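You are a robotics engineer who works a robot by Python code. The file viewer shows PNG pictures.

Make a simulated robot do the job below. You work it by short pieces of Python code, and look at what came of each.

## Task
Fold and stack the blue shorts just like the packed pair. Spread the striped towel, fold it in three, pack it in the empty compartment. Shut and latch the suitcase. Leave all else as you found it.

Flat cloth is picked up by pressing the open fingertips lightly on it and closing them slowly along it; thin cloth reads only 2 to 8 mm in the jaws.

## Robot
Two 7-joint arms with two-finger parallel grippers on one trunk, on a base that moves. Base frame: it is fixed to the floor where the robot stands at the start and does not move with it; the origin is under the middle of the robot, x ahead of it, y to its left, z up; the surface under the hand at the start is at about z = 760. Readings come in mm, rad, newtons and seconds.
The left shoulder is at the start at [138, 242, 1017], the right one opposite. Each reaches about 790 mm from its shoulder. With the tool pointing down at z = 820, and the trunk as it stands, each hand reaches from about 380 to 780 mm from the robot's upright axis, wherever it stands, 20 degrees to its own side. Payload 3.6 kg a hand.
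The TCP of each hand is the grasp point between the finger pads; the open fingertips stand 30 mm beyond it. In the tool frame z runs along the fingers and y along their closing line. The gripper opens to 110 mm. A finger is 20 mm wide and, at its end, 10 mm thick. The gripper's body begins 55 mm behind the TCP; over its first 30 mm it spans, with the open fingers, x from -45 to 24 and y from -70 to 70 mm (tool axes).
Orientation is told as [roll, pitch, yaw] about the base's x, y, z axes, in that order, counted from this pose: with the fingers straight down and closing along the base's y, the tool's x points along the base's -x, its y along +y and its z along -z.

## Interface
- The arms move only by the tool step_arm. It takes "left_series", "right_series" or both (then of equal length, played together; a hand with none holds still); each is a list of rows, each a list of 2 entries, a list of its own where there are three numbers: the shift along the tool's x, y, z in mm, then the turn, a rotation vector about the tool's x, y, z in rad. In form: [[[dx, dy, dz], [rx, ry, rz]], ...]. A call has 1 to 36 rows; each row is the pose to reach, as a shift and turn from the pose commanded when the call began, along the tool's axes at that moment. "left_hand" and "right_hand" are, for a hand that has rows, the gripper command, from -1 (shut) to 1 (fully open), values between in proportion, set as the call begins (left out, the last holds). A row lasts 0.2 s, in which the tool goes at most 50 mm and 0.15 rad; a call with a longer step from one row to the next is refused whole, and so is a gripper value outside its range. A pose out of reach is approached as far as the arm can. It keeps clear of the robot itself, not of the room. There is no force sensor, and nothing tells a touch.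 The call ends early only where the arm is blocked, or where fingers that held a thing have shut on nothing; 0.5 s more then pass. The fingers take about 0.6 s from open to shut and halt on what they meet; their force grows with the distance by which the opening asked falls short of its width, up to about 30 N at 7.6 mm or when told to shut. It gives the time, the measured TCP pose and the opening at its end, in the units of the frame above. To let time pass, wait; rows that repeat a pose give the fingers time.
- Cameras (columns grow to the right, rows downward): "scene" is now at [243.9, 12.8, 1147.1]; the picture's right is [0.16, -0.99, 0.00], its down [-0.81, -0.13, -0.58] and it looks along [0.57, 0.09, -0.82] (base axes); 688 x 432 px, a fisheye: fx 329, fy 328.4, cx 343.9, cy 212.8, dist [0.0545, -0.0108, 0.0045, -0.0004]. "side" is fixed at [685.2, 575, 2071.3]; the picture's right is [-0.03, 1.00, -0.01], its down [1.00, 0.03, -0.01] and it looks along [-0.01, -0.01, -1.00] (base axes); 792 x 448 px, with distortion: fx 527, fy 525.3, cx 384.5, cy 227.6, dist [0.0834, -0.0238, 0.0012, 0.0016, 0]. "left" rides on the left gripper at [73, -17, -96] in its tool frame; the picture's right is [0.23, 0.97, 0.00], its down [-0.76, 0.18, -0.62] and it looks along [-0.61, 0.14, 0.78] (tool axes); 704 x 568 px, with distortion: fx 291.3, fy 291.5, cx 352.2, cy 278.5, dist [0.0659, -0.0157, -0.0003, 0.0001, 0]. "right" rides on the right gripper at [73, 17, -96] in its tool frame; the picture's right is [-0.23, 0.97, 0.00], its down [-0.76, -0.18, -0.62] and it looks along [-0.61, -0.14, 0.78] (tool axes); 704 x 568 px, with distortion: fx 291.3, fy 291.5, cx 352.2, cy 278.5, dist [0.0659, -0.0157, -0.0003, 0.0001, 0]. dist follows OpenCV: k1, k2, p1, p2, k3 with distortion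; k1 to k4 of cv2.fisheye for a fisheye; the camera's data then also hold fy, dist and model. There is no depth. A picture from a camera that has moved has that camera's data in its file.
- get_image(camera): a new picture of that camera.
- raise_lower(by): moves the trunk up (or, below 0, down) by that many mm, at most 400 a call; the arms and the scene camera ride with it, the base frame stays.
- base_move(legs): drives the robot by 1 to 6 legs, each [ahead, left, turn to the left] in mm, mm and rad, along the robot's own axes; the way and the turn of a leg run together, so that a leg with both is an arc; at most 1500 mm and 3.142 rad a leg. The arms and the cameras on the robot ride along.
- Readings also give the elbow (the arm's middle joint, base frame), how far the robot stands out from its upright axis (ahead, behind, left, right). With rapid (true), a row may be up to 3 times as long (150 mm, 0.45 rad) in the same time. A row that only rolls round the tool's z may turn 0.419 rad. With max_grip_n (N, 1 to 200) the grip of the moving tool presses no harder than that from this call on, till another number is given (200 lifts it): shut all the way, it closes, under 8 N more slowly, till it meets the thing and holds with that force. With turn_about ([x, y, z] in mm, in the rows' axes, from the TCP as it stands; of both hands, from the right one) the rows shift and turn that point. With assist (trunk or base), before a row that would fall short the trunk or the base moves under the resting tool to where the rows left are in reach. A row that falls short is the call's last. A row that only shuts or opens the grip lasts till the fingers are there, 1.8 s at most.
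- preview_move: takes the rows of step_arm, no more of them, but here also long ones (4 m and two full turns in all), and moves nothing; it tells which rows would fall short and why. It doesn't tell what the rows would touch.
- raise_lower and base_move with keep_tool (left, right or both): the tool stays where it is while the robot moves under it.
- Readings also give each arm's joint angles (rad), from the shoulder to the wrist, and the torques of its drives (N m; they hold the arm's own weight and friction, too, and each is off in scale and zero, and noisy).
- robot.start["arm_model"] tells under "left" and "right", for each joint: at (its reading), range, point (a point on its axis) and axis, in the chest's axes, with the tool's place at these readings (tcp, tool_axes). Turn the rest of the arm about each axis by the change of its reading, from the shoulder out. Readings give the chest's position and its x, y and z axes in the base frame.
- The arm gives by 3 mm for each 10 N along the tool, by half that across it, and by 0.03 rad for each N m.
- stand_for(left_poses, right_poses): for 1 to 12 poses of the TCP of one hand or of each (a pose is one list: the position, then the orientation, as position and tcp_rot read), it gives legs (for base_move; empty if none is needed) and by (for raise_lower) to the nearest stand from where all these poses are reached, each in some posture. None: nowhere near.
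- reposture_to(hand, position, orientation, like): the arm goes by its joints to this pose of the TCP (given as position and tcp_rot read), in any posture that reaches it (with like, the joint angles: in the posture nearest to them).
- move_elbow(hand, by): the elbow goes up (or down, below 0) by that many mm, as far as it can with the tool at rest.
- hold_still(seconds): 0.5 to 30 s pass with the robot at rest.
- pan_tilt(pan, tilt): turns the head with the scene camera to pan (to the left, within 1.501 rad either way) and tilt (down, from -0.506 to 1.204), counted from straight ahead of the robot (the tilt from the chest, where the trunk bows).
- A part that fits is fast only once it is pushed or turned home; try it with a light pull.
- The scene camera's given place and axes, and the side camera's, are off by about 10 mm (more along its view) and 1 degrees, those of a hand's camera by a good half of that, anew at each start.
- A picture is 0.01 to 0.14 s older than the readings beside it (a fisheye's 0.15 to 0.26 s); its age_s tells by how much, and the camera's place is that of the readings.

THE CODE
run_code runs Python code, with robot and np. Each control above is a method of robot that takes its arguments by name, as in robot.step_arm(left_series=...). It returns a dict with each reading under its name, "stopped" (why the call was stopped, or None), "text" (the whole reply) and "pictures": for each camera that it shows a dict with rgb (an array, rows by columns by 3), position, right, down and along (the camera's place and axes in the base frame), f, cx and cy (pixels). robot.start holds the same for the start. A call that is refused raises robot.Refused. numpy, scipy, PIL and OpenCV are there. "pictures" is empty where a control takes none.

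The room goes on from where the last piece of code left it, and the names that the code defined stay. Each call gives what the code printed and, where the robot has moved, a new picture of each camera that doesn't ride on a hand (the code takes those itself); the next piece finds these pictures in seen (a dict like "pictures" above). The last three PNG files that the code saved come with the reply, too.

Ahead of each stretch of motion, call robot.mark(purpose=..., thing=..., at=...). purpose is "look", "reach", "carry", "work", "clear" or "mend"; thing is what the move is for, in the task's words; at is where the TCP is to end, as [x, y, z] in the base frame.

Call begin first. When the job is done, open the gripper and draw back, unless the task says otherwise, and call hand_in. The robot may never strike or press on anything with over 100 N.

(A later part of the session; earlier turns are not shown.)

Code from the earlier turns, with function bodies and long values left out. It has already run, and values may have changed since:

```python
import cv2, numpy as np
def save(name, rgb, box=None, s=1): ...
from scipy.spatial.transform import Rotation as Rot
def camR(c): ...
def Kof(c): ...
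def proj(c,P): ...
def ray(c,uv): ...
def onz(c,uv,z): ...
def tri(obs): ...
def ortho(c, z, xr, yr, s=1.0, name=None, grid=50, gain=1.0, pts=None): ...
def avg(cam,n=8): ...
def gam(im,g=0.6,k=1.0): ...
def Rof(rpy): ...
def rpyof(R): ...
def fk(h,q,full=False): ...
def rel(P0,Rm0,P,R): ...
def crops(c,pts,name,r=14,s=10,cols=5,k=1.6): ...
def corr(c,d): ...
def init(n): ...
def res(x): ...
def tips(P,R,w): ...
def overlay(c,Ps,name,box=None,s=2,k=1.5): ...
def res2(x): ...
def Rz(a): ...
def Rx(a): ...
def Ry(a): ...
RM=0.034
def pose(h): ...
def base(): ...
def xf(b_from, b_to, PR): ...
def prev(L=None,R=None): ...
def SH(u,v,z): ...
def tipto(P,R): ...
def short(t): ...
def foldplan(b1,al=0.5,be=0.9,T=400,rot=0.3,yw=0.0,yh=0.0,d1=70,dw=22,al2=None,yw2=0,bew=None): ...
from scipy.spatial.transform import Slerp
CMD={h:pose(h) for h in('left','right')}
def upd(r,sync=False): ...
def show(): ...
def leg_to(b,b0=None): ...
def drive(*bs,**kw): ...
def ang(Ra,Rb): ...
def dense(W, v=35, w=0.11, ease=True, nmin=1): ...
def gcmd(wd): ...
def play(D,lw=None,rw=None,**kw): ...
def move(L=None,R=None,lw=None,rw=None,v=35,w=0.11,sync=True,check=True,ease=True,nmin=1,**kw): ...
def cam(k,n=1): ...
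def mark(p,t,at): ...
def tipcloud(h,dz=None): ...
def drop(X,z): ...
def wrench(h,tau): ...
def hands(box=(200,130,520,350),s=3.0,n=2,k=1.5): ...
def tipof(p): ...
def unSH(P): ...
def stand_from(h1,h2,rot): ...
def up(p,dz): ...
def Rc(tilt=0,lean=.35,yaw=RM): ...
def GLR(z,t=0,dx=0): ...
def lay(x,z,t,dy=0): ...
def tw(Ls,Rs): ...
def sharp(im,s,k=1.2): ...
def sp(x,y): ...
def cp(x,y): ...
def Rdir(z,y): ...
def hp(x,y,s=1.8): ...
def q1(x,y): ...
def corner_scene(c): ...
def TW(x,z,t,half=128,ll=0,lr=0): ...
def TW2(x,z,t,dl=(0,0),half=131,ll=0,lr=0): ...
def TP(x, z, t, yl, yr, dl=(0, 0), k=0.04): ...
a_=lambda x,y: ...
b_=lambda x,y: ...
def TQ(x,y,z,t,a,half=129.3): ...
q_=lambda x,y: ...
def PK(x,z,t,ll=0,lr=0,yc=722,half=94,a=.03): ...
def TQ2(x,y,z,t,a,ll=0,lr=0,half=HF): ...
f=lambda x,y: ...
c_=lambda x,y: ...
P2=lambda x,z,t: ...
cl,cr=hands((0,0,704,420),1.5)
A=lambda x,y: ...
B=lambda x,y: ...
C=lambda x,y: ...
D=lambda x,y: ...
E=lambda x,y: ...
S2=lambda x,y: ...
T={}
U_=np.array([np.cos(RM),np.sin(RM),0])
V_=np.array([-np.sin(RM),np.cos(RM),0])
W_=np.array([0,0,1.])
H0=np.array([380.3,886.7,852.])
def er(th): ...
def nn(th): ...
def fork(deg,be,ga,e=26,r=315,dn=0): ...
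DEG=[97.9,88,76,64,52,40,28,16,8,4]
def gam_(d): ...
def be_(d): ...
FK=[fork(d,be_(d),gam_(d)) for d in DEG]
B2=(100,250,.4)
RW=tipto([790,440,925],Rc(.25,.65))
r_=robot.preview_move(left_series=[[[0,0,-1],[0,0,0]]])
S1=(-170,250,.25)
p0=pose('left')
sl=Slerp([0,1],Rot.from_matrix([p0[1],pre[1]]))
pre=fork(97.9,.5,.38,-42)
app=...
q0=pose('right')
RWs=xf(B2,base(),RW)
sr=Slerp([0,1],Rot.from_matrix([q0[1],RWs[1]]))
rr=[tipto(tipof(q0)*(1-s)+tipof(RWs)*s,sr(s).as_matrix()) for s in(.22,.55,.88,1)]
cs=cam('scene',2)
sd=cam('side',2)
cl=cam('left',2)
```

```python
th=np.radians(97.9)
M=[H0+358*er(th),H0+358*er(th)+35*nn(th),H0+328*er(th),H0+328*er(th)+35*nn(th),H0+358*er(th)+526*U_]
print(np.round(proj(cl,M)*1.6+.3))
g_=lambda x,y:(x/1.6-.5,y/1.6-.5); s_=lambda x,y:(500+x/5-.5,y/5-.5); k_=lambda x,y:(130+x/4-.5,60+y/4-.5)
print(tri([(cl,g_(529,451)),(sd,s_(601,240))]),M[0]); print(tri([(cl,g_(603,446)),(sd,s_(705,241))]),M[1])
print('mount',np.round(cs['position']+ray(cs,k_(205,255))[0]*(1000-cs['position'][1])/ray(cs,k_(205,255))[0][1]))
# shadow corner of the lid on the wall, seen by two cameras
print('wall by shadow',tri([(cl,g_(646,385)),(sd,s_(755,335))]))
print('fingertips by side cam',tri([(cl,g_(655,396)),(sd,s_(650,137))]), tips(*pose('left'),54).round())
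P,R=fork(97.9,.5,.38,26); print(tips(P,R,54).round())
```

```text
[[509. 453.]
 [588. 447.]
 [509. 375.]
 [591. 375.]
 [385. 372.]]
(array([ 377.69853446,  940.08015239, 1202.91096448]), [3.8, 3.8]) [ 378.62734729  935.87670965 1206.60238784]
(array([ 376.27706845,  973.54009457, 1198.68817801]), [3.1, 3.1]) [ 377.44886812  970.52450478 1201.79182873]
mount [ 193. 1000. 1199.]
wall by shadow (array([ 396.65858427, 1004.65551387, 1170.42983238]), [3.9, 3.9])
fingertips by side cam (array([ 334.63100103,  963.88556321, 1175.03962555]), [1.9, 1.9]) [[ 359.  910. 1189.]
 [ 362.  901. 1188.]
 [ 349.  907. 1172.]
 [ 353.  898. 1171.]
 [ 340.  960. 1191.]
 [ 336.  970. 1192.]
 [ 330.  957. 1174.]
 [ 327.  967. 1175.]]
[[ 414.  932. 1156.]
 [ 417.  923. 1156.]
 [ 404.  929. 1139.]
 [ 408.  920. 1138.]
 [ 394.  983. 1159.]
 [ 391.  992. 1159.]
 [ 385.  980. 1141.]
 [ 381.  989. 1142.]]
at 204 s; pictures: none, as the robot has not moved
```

```python
mark('reach','suitcase lid',fork(97.9,.5,.38,24,dn=1)[0])
r=move([fork(97.9,.5,.38,-10,dn=2),fork(97.9,.5,.38,24,dn=1)],v=22)
mark('work','suitcase lid',fork(4,.35,-.1,24)[0])
ds=[96,93,89,84,78,72]
r=move([fork(d,be_(d),gam_(d),24) for d in ds],v=18,w=.08,sync=False); show()
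cs=cam('scene',2); sd=cam('side',2); cl=cam('left',2)
save('a.png',gam(cl['f32'],.7,1.3),(150,100,560,400),2.5); save('b.png',gam(cs['f32'],.7,1.5),(180,40,560,430),2.5)
```

```text
left [378.5, 803.4, 1159.2] [0.808, -1.021, -0.525] w 54.3 err [ 0.7 -0.7  0. ] elbow [5.1, 813.9, 1038.9]
   q [1.918, 1.056, -0.867, 1.719, 1.381, -1.578, 0.67] tau [13.02, -0.02, 6.26, -0.48, -0.65, 0.31, -0.02]
right [529.4, 312.0, 947.9] [0.314, 0.628, -1.503] w 0.0 err [ 0.3  0.  -0.2] elbow [317.0, -34.9, 1048.0]
   q [2.005, 0.607, -1.48, 1.433, -1.803, 1.218, -0.803] tau [18.22, 0.18, 8.3, -0.48, 0.11, -0.4, 0.01]
base [-174.0, 248.1, 0.243] chest [-58.9, 280.1, 1024.5] t 207.7
at 208 s; pictures: scene, side, a.png, b.png
```

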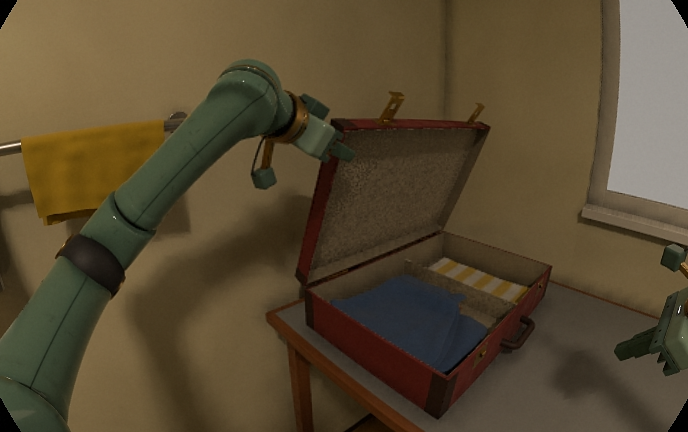

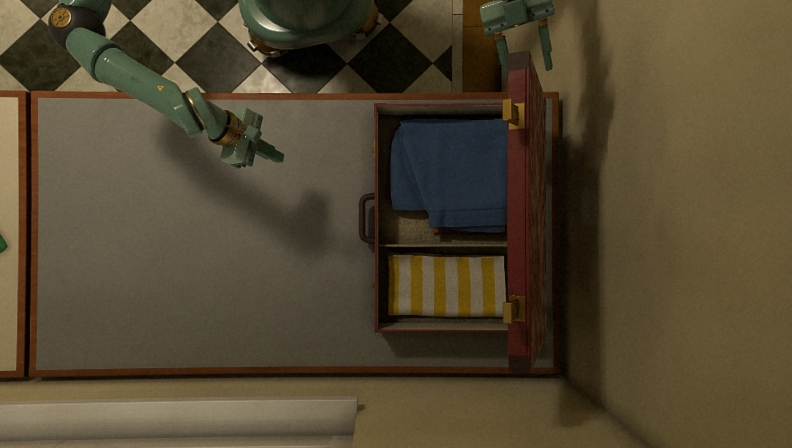

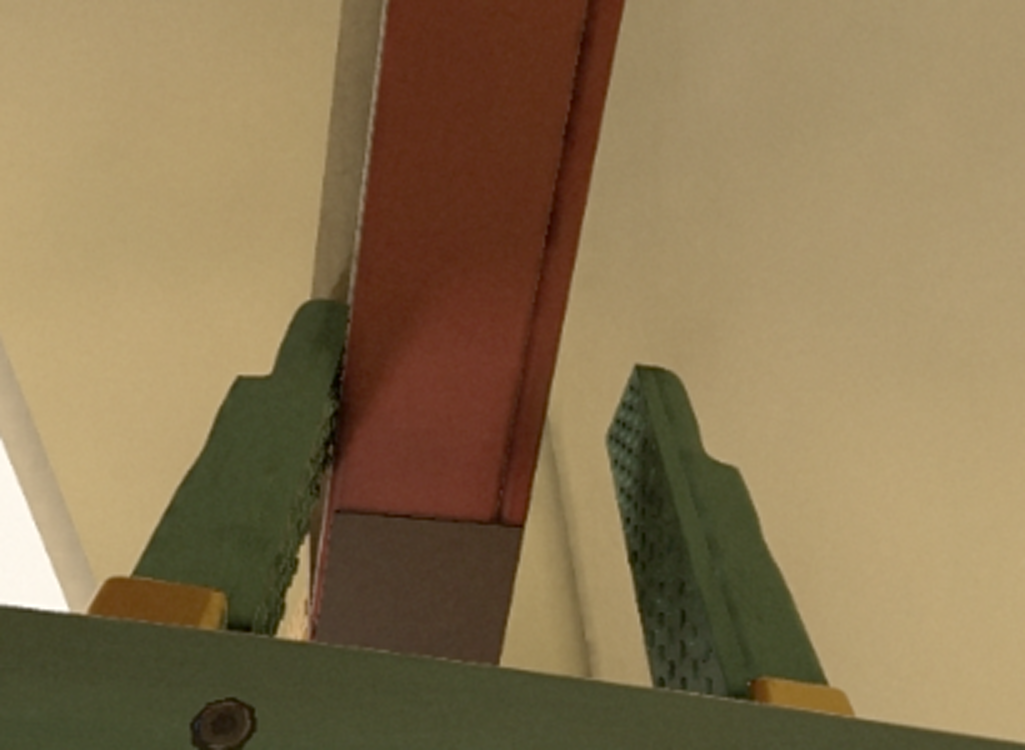

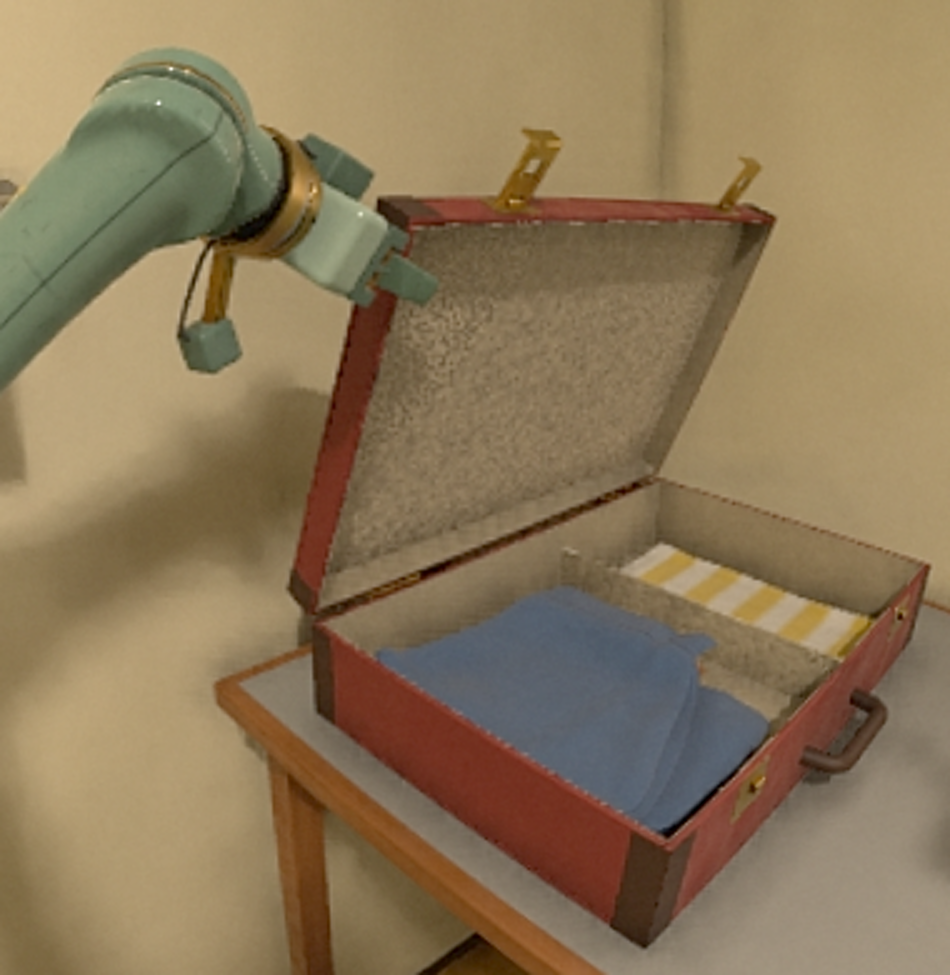

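```python
ds=[64,56,48,40,32,24,16,10,6.5]
def e_(d): return np.interp(d,[6,30,70],[16,22,24])
r=move([fork(d,be_(d),gam_(d),e_(d)) for d in ds],v=26,w=.1,sync=False); show()
cs=cam('scene',2); sd=cam('side',2); cl=cam('left',2)
save('a.png',gam(cl['f32'],.7,1.3),(150,100,560,400),2.5); save('b.png',gam(cs['f32'],.7,1.5),(280,200,620,432),3.2)
```

```text
left [379.7, 571.5, 905.9] [1.427, -0.106, -1.183] w 54.6 err [ 1.6  0.7 -1.1] elbow [77.1, 763.0, 934.1]
   q [1.546, 0.763, -1.487, 2.238, 0.466, -1.943, 0.714] tau [13.76, 1.72, 7.61, 2.51, -1.62, -0.87, -0.06]
right [529.7, 312.1, 947.8] [0.314, 0.628, -1.503] w 0.0 err [ 0.6  0.1 -0.3] elbow [317.0, -34.9, 1048.0]
   q [2.005, 0.609, -1.48, 1.435, -1.803, 1.218, -0.803] tau [17.69, 0.1, 8.35, -0.4, 0.14, -0.41, -0.01]
base [-174.0, 248.1, 0.245] chest [-58.5, 280.1, 1024.3] t 211.3
at 211 s; pictures: scene, side, a.png, b.png
```

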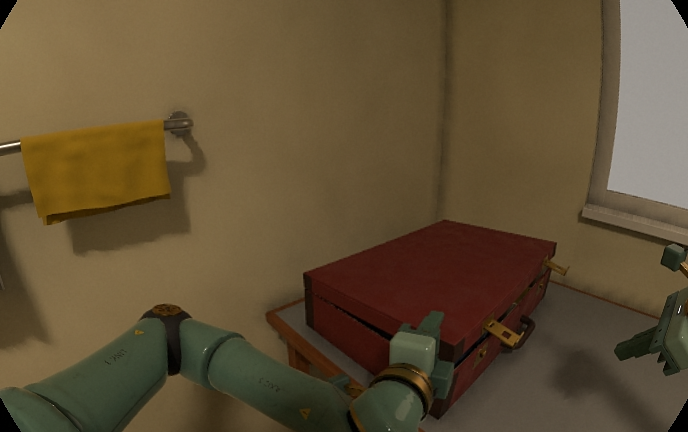

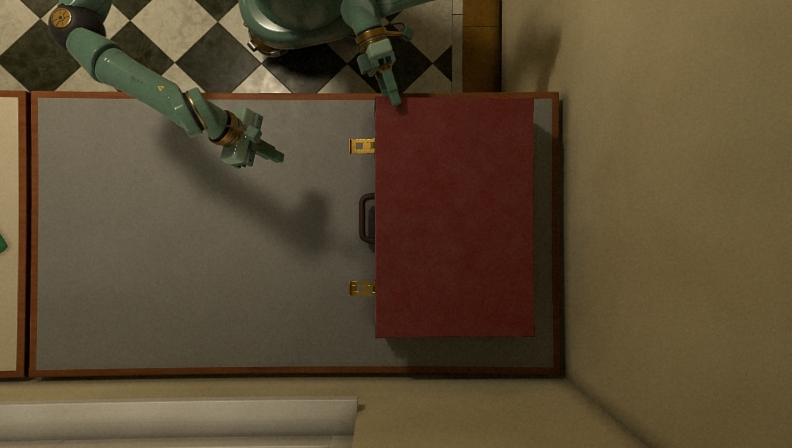

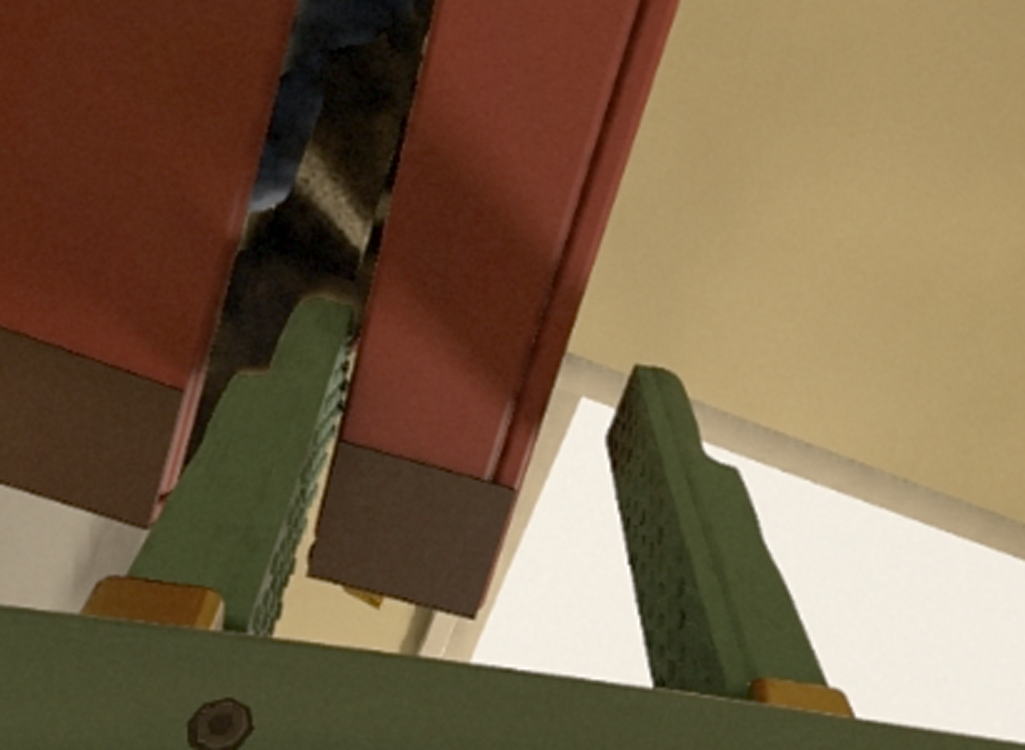

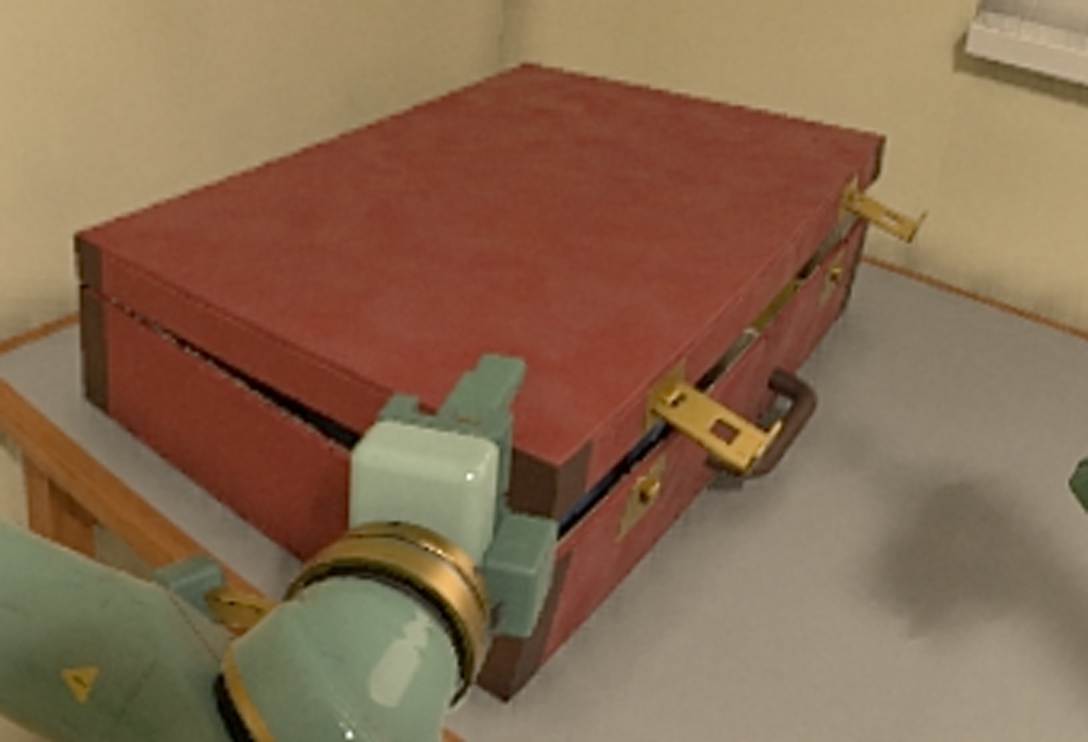

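```python
r=move([fork(4.6,.35,-.1,13),fork(3.8,.35,-.08,10),fork(3.8,.35,-.08,-22)],v=11,sync=False); show()
LH=tipto([645,605,945],Rc(.35,0)); LHs=xf(B2,base(),LH); print(np.round(tipof(LHs)))
p0=CMD['left']; sl=Slerp([0,1],Rot.from_matrix([p0[1],LHs[1]]))
path=[tipto(tipof(p0)+[-6,-8,45],sl(.3).as_matrix()),tipto([385,528,945],sl(.7).as_matrix()),LHs]
print(np.round(tipof(p0)),short(prev(path)))
cs=cam('scene',2); sd=cam('side',2); cl=cam('left',2)
save('a.png',gam(cl['f32'],.7,1.3),(150,100,560,400),2.5); save('b.png',gam(cs['f32'],.7,1.5),(280,200,620,432),3.2)
```

```text
left [343.8, 555.0, 895.1] [1.473, -0.063, -1.185] w 54.1 err [ 0.9  0.4 -0.6] elbow [72.0, 758.2, 912.0]
   q [1.452, 0.745, -1.51, 2.337, 0.408, -2.117, 0.756] tau [11.24, 1.61, 5.98, 1.85, -0.79, -0.65, -0.05]
right [529.4, 312.1, 947.8] [0.314, 0.628, -1.503] w 0.0 err [ 0.3  0.1 -0.3] elbow [317.0, -34.1, 1048.0]
   q [2.004, 0.607, -1.48, 1.433, -1.803, 1.216, -0.803] tau [18.3, 0.13, 8.36, -0.47, 0.14, -0.37, 0.03]
base [-174.1, 248.1, 0.245] chest [-59.4, 280.1, 1024.8] t 212.8
[419. 515. 945.]
[371. 566. 893.] every row is in reach
at 213 s; pictures: scene, side, a.png, b.png
```

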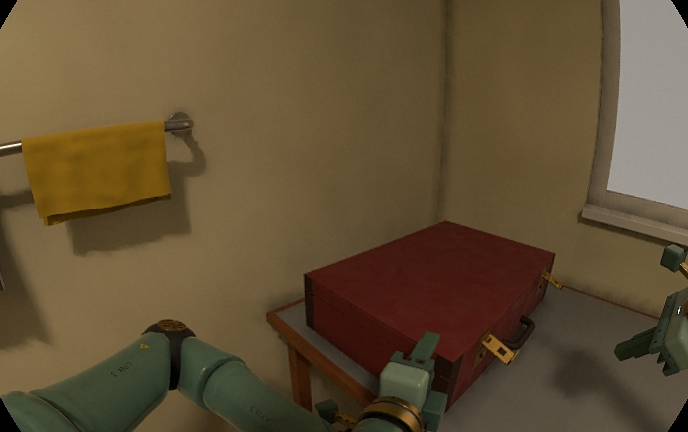

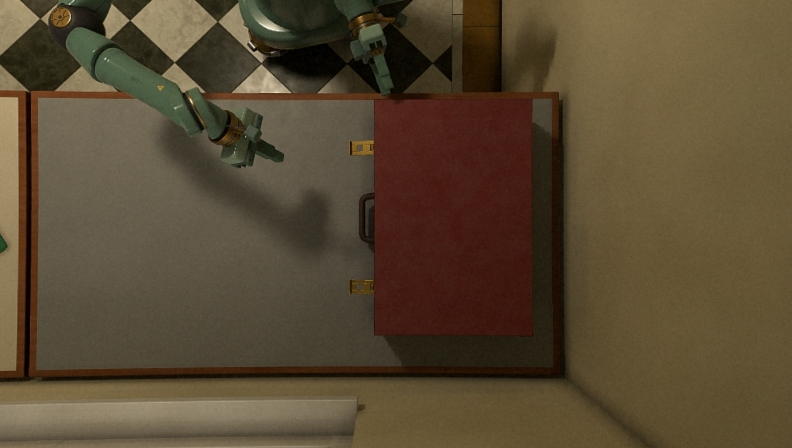

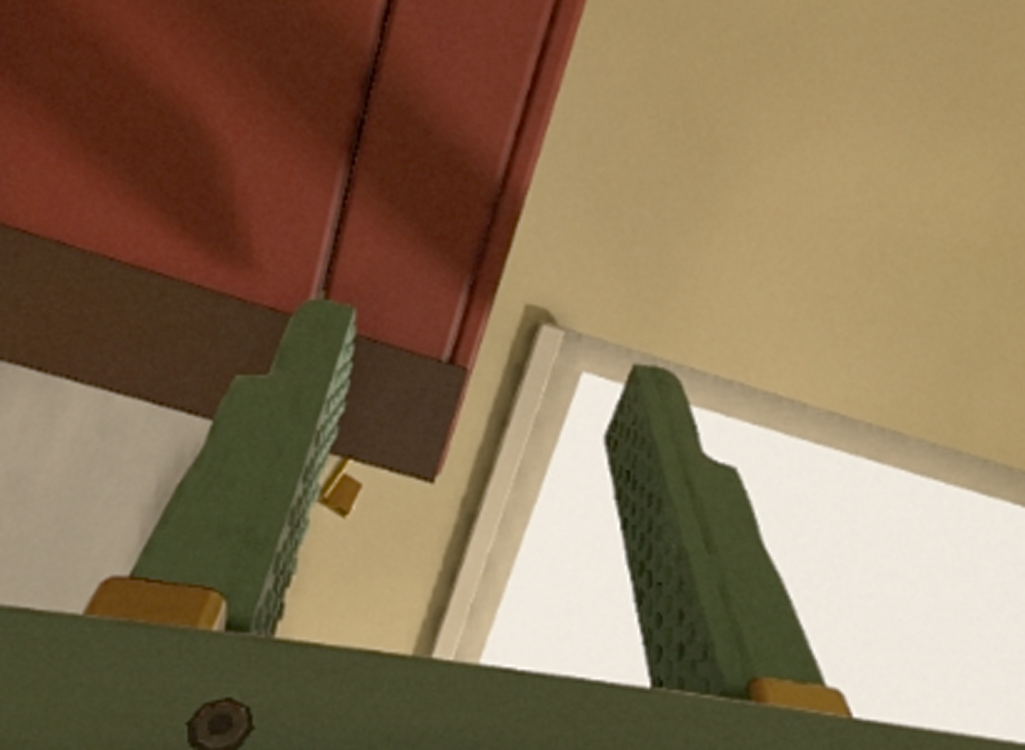

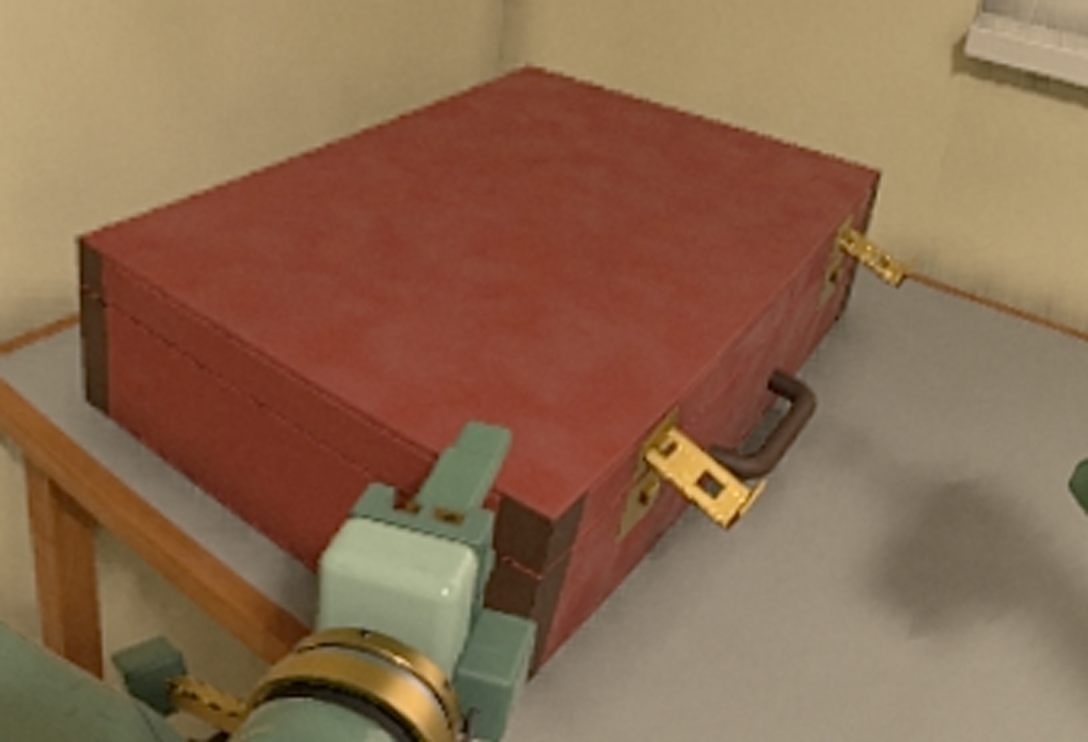

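```python
mark('reach','suitcase lid',tipto([645,605,887],Rc(.35,0))[0])
r=move(path,lw=0,v=30,w=.14,sync=False)
r=drive(B2); show()
r=robot.pan_tilt(pan=0.2,tilt=0.72); upd(r)
cs=cam('scene',4); sd=cam('side',4); cr=cam('right',3)
save('a.png',gam(cr['f32'],.7,1.3),None,1.6); save('b.png',gam(cs['f32'],.7,1.5),(160,60,520,330),3.2); save('c.png',gam(sd['f32'],.7,1.5),(320,90,440,340),4.4)
```

```text
legs [[260.74, -85.12, 0.16]] took 5.5
left [636.6, 602.5, 972.9] [0.353, 0.004, -1.538] w 0.0 err [0. 0. 0.] elbow [349.0, 752.0, 1043.1]
   q [1.95, 0.49, -1.208, 1.585, 2.086, -2.082, -0.178] tau [16.05, -0.03, 6.9, -0.16, -0.16, 0.04, 0.07]
right [786.2, 419.4, 947.6] [0.314, 0.628, -1.351] w 0.0 err [0. 0. 0.] elbow [628.9, 45.0, 1049.2]
   q [2.002, 0.607, -1.48, 1.431, -1.803, 1.216, -0.803] tau [18.11, 0.27, 8.39, -0.34, 0.15, -0.41, 0.01]
base [99.6, 253.4, 0.395] chest [208.9, 297.8, 1025.5] t 220.9
at 222 s; pictures: scene, side, a.png, b.png, c.png
```

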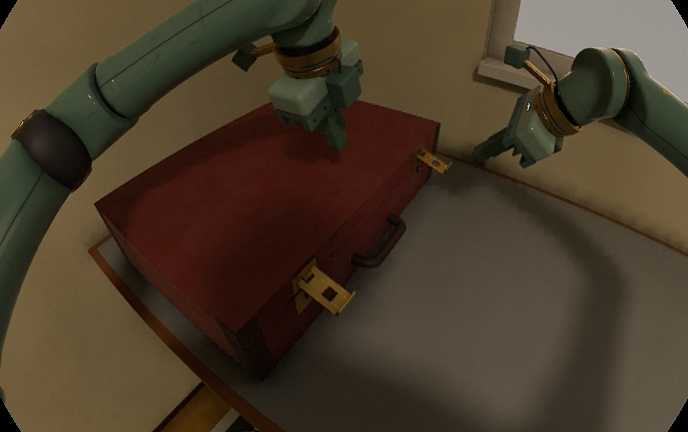

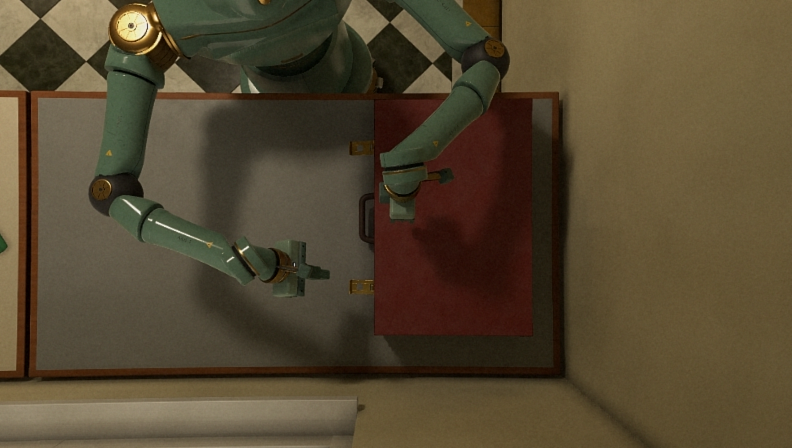

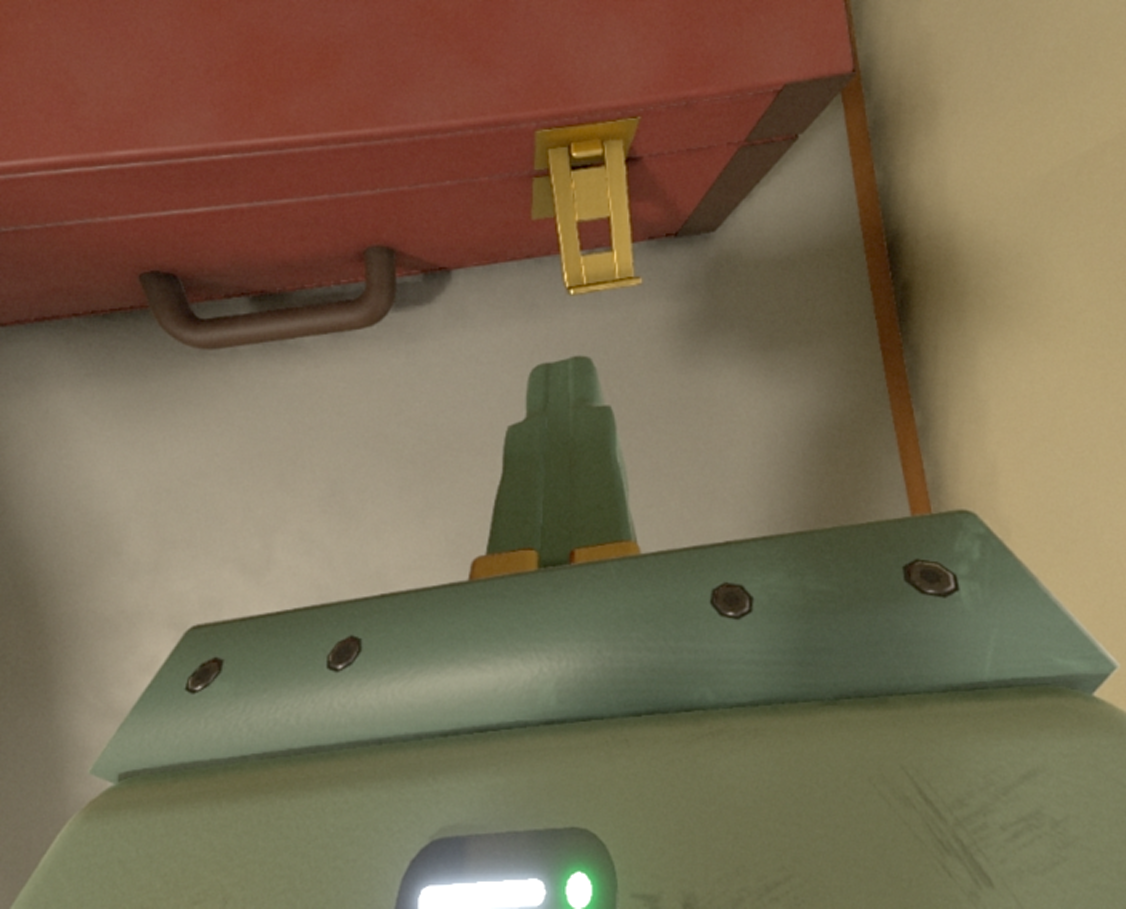

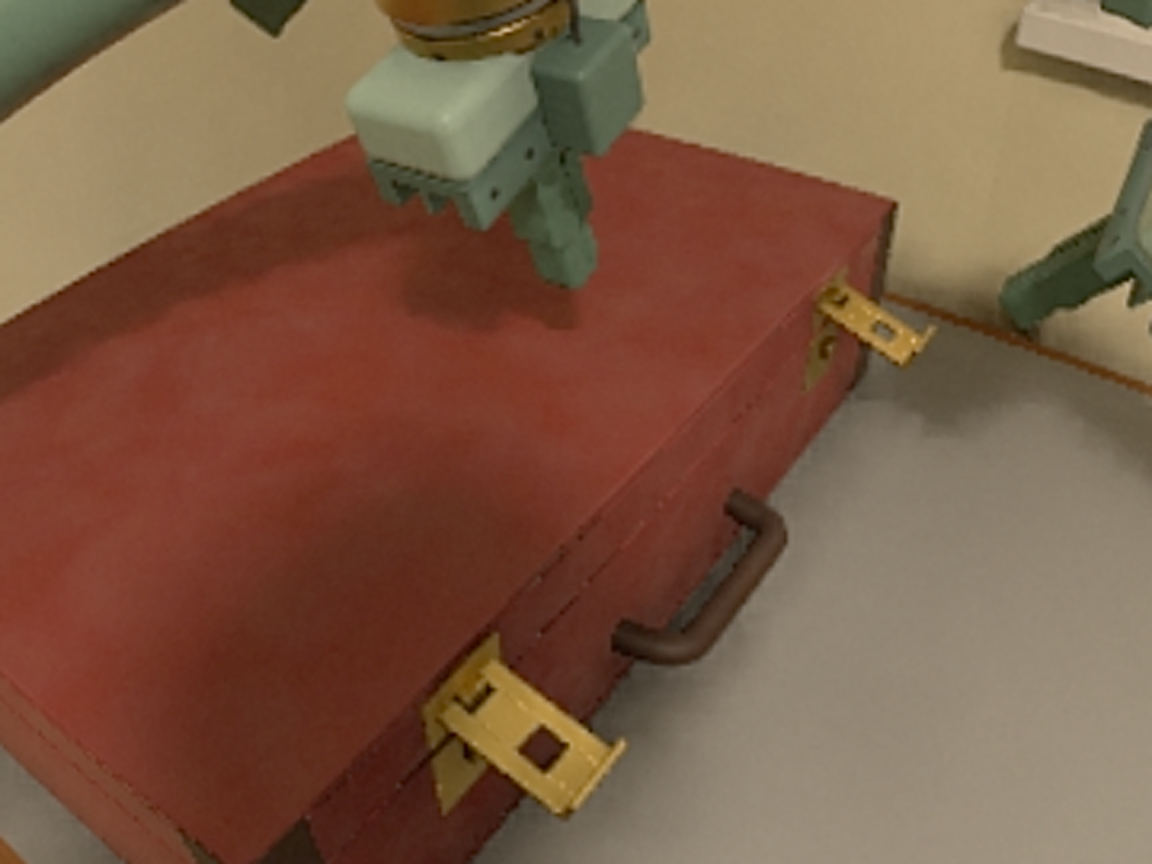

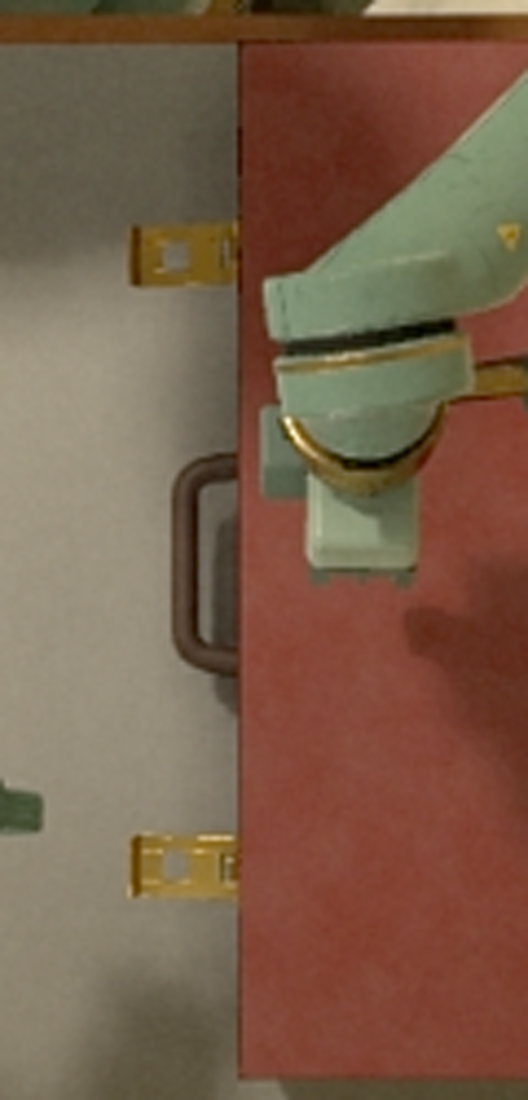

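```python
save('a.png',gam(cr['f32'],.7,1.3),(320,60,420,200),8); save('b.png',gam(cs['f32'],.7,1.5),(405,135,465,190),16); save('c.png',gam(cs['f32'],.7,1.5),(280,245,370,325),11)
```

```text
at 222 s; pictures: a.png, b.png, c.png
```

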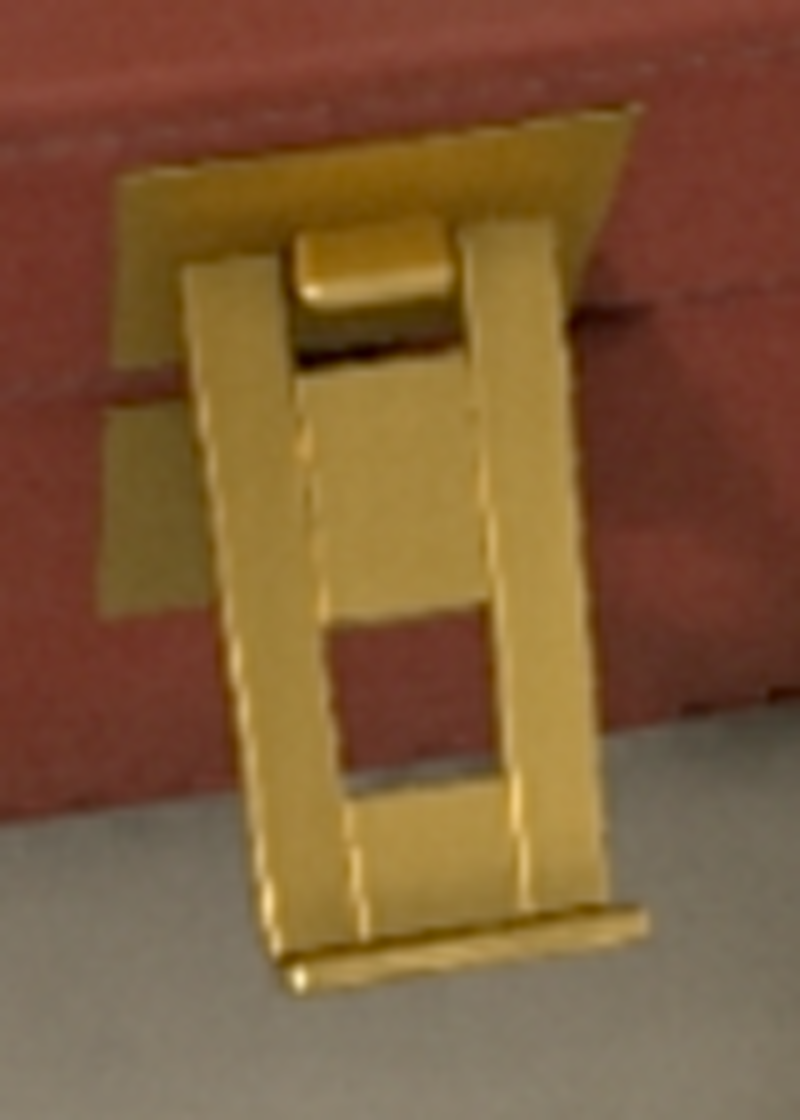

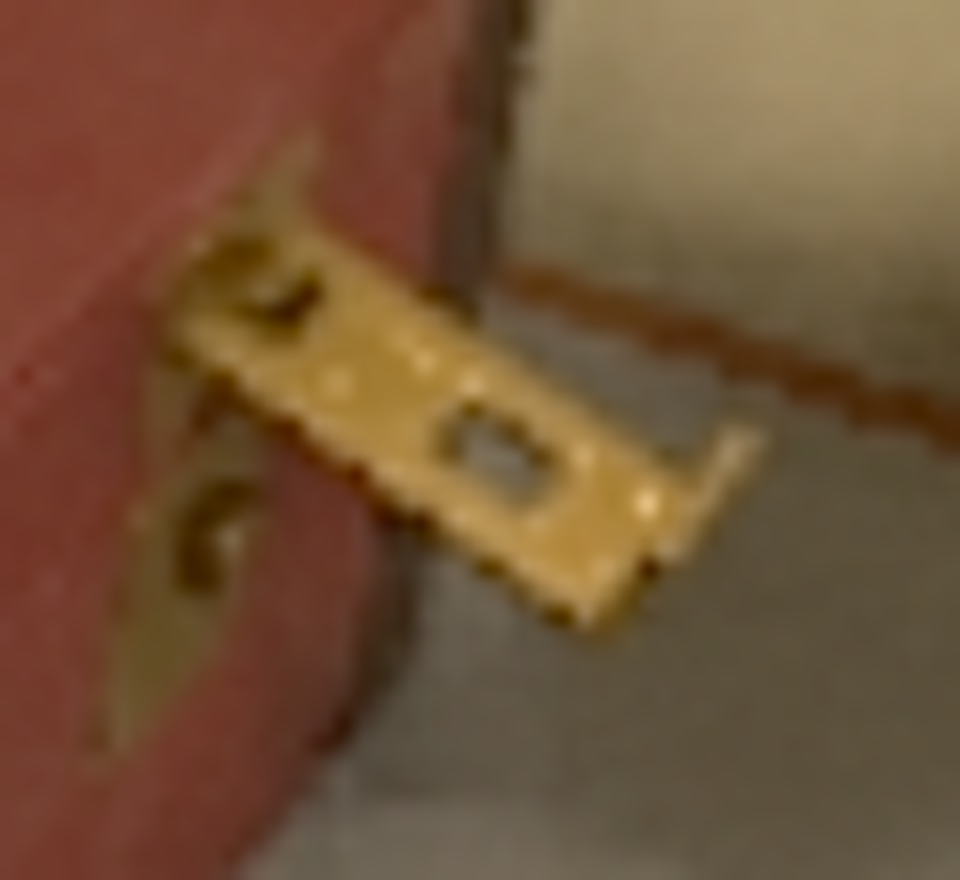

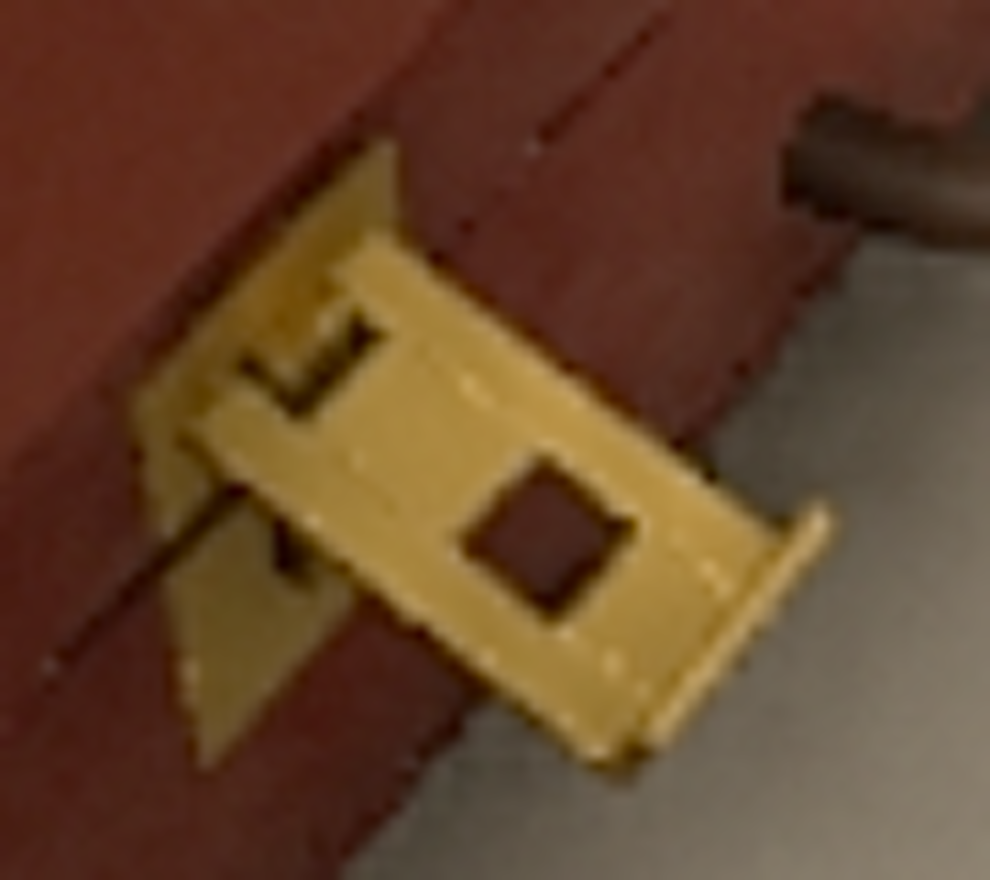

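```python
A=lambda x,y:(320+x/8-.5,60+y/8-.5); B=lambda x,y:(405+x/16-.5,135+y/16-.5); C=lambda x,y:(280+x/11-.5,245+y/11-.5); D=lambda x,y:(320+x/4.4-.5,90+y/4.4-.5)
G=lambda x,y:(160+x/3.2-.5,60+y/3.2-.5)
for n,o in dict(rootN=[(cr,A(183,266)),(cs,B(178,318))],rootF=[(cr,A(552,220)),(cs,B(295,212))],knuck=[(cr,A(375,282)),(cs,B(275,280))],
  win=[(cr,A(420,700)),(cs,B(495,452)),(sd,D(176,866))],lipF=[(cr,A(648,918)),(cs,B(757,430)),(sd,D(131,898))],lipN=[(cr,A(290,978)),(cs,B(672,555)),(sd,D(130,835))],
  endN=[(cr,A(275,955)),(cs,B(590,625))],plateTopF=[(cr,A(640,104)),(cs,B(318,130))],plateBotN=[(cr,A(100,615)),(cs,B(108,765))],
  lidcorner=[(cr,g_(855,72)),(cs,G(897,202)),(sd,D(240,1078))],
  win1=[(cs,C(548,538)),(sd,D(174,257))],lip1F=[(cs,C(830,510)),(sd,D(130,287))],lip1N=[(cs,C(655,752)),(sd,D(129,227))],knuck1=[(cs,C(310,345)),(sd,D(232,255))]).items():
    T[n],e=tri(o); print(n,np.round(T[n],1),e)
print(proj(cr,tips(*pose('right'),0))*1.6)
```

```text
rootN [806.8 547.5 867.9] [1.4, 1.4]
rootF [839.7 548.4 866.5] [0.7, 0.7]
knuck [823.2 543.8 867.3] [0.3, 0.3]
win [820.  512.8 858.5] [3.8, 1.4, 3.2]
lipF [836.8 489.4 862.8] [3.5, 0.7, 3.0]
lipN [804.1 487.8 863.8] [3.2, 0.2, 3.1]
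endN [808.7 495.5 848.4] [0.9, 0.9]
plateTopF [845.5 550.2 875.1] [0.5, 0.5]
plateBotN [801.5 546.  811.5] [0.7, 0.7]
lidcorner [923.2 549.7 888.5] [5.6, 2.9, 3.2]
win1 [497.6 502.  860.1] [1.0, 1.0]
lip1F [514.8 479.7 863.6] [0.7, 0.7]
lip1N [482.9 478.1 861.1] [1.0, 1.0]
knuck1 [497.3 532.3 869.5] [0.7, 0.7]
[[573.02380267 413.04816568]
 [543.21646241 419.03245661]
 [557.96209058 358.96837942]
 [525.6750449  366.04318548]
 [573.02380267 413.04816568]
 [603.44266241 406.9223692 ]
 [557.96209058 358.96837942]
 [590.95607314 351.67874453]]
at 222 s; pictures: none, as the robot has not moved
```

```python
PV2=np.array([821.5,546,866.]); PV1=np.array([497.5,535,866.5])
def hasp(pv,deg,tilt=.15,rad=56,back=0):
    ph=np.radians(deg); lean=np.interp(deg,[12,88,110],[1.05,.5,.45]); R=Rc(tilt,lean)
    return tipto(pv+rad*(-np.sin(ph)*V_-np.cos(ph)*W_)-back*R[:,2],R)
arc=[88,78,68,58,48,38,30,23,18,14]
LP=tipto([645,605,884.5],Rc(.35,0))
print(short(prev([LP]*11,[hasp(PV2,88,back=14)]+[hasp(PV2,d) for d in arc])))
mark('reach','suitcase latch',hasp(PV2,88)[0])
r=move([up(LP,16),LP],[hasp(PV2,90,back=22),hasp(PV2,88,back=4)],v=18,w=.08); show()
cs=cam('scene',2); cr=cam('right',2)
save('a.png',gam(cr['f32'],.7,1.3),(250,100,460,300),4.5); save('b.png',gam(cs['f32'],.7,1.5),(390,110,500,210),9)
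```

```text
every row is in reach
left [634.2, 604.1, 919.8] [0.361, 0.002, -1.537] w 0.0 err [-0.5 -0.6  7.1] elbow [342.0, 760.1, 1005.9]
   q [1.822, 0.524, -1.208, 1.66, 1.937, -1.991, -0.209] tau [8.19, 0.03, 1.98, 0.85, 1.12, 0.15, 0.01]
right [818.5, 473.3, 894.1] [0.169, 0.492, -1.455] w 0.0 err [-1.  -0.3  0.6] elbow [623.9, 150.9, 1040.0]
   q [1.97, 0.267, -1.56, 0.897, -1.749, 1.346, -1.028] tau [21.03, 0.8, 6.7, -0.04, 0.19, -0.31, 0.05]
base [99.5, 253.5, 0.395] chest [207.7, 297.8, 1025.8] t 224.0
at 224 s; pictures: scene, side, a.png, b.png
```

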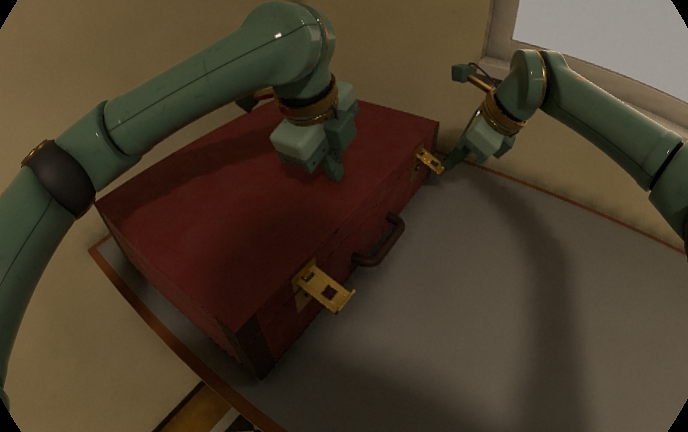

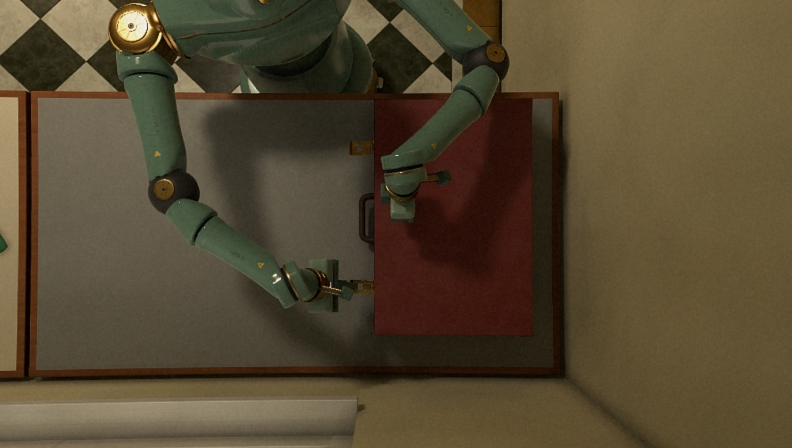

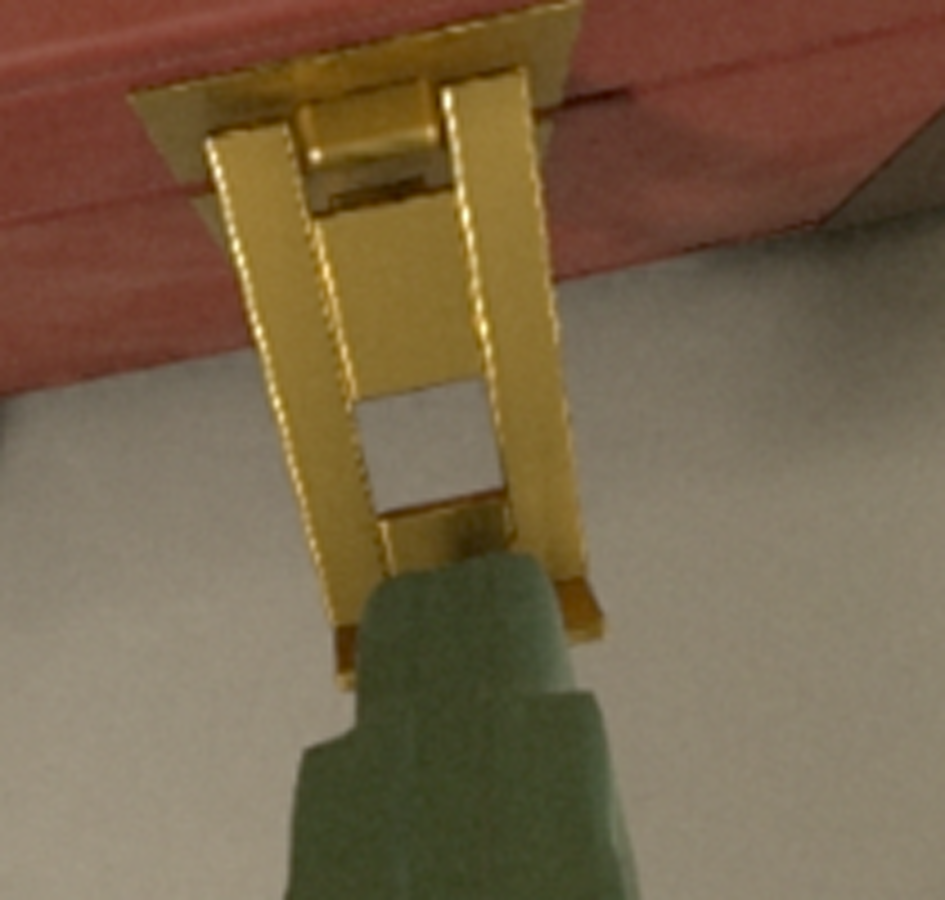

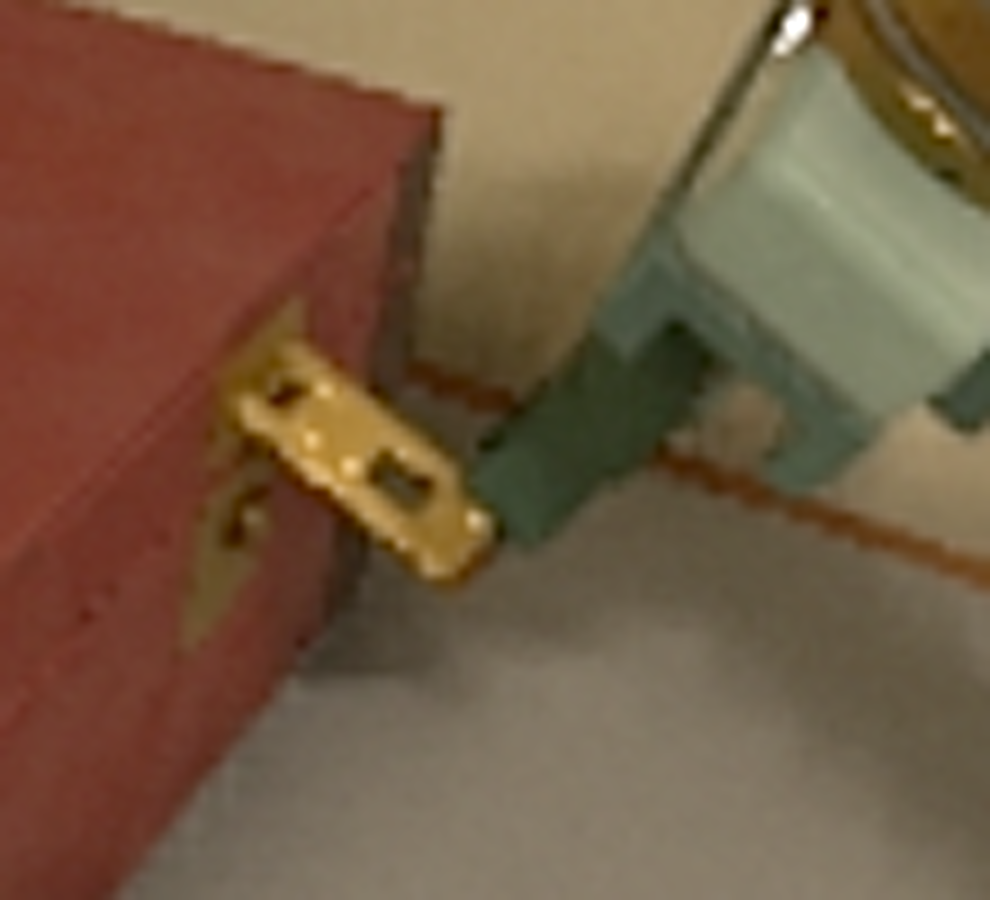

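```python
mark('work','suitcase latch',hasp(PV2,16)[0])
r=move(None,[hasp(PV2,d,rad=55) for d in [80,70,60,50,40,31,23,16]],v=11,w=.08,sync=False); show()
cs=cam('scene',2); cr=cam('right',2)
save('a.png',gam(cr['f32'],.7,1.3),(250,100,460,300),4.5); save('b.png',gam(cs['f32'],.7,1.5),(390,110,500,210),9)
```

```text
left [634.1, 604.0, 920.0] [0.363, 0.009, -1.538] w 0.0 err [-0.6 -0.7  7.3] elbow [342.0, 760.1, 1005.9]
   q [1.822, 0.525, -1.21, 1.66, 1.934, -1.993, -0.209] tau [8.54, -2.84, 2.56, 1.52, 1.82, 0.98, 0.1]
right [821.3, 496.7, 832.6] [0.278, 1.007, -1.304] w 0.0 err [ 0.8 -8.5  4. ] elbow [618.2, 121.0, 935.2]
   q [1.587, 0.342, -1.203, 0.934, -1.477, 0.922, -1.304] tau [18.19, -6.77, 4.99, 6.28, 0.67, -0.74, 0.04]
base [99.5, 253.3, 0.395] chest [207.3, 296.3, 1025.6] t 226.3
at 226 s; pictures: scene, side, a.png, b.png
```

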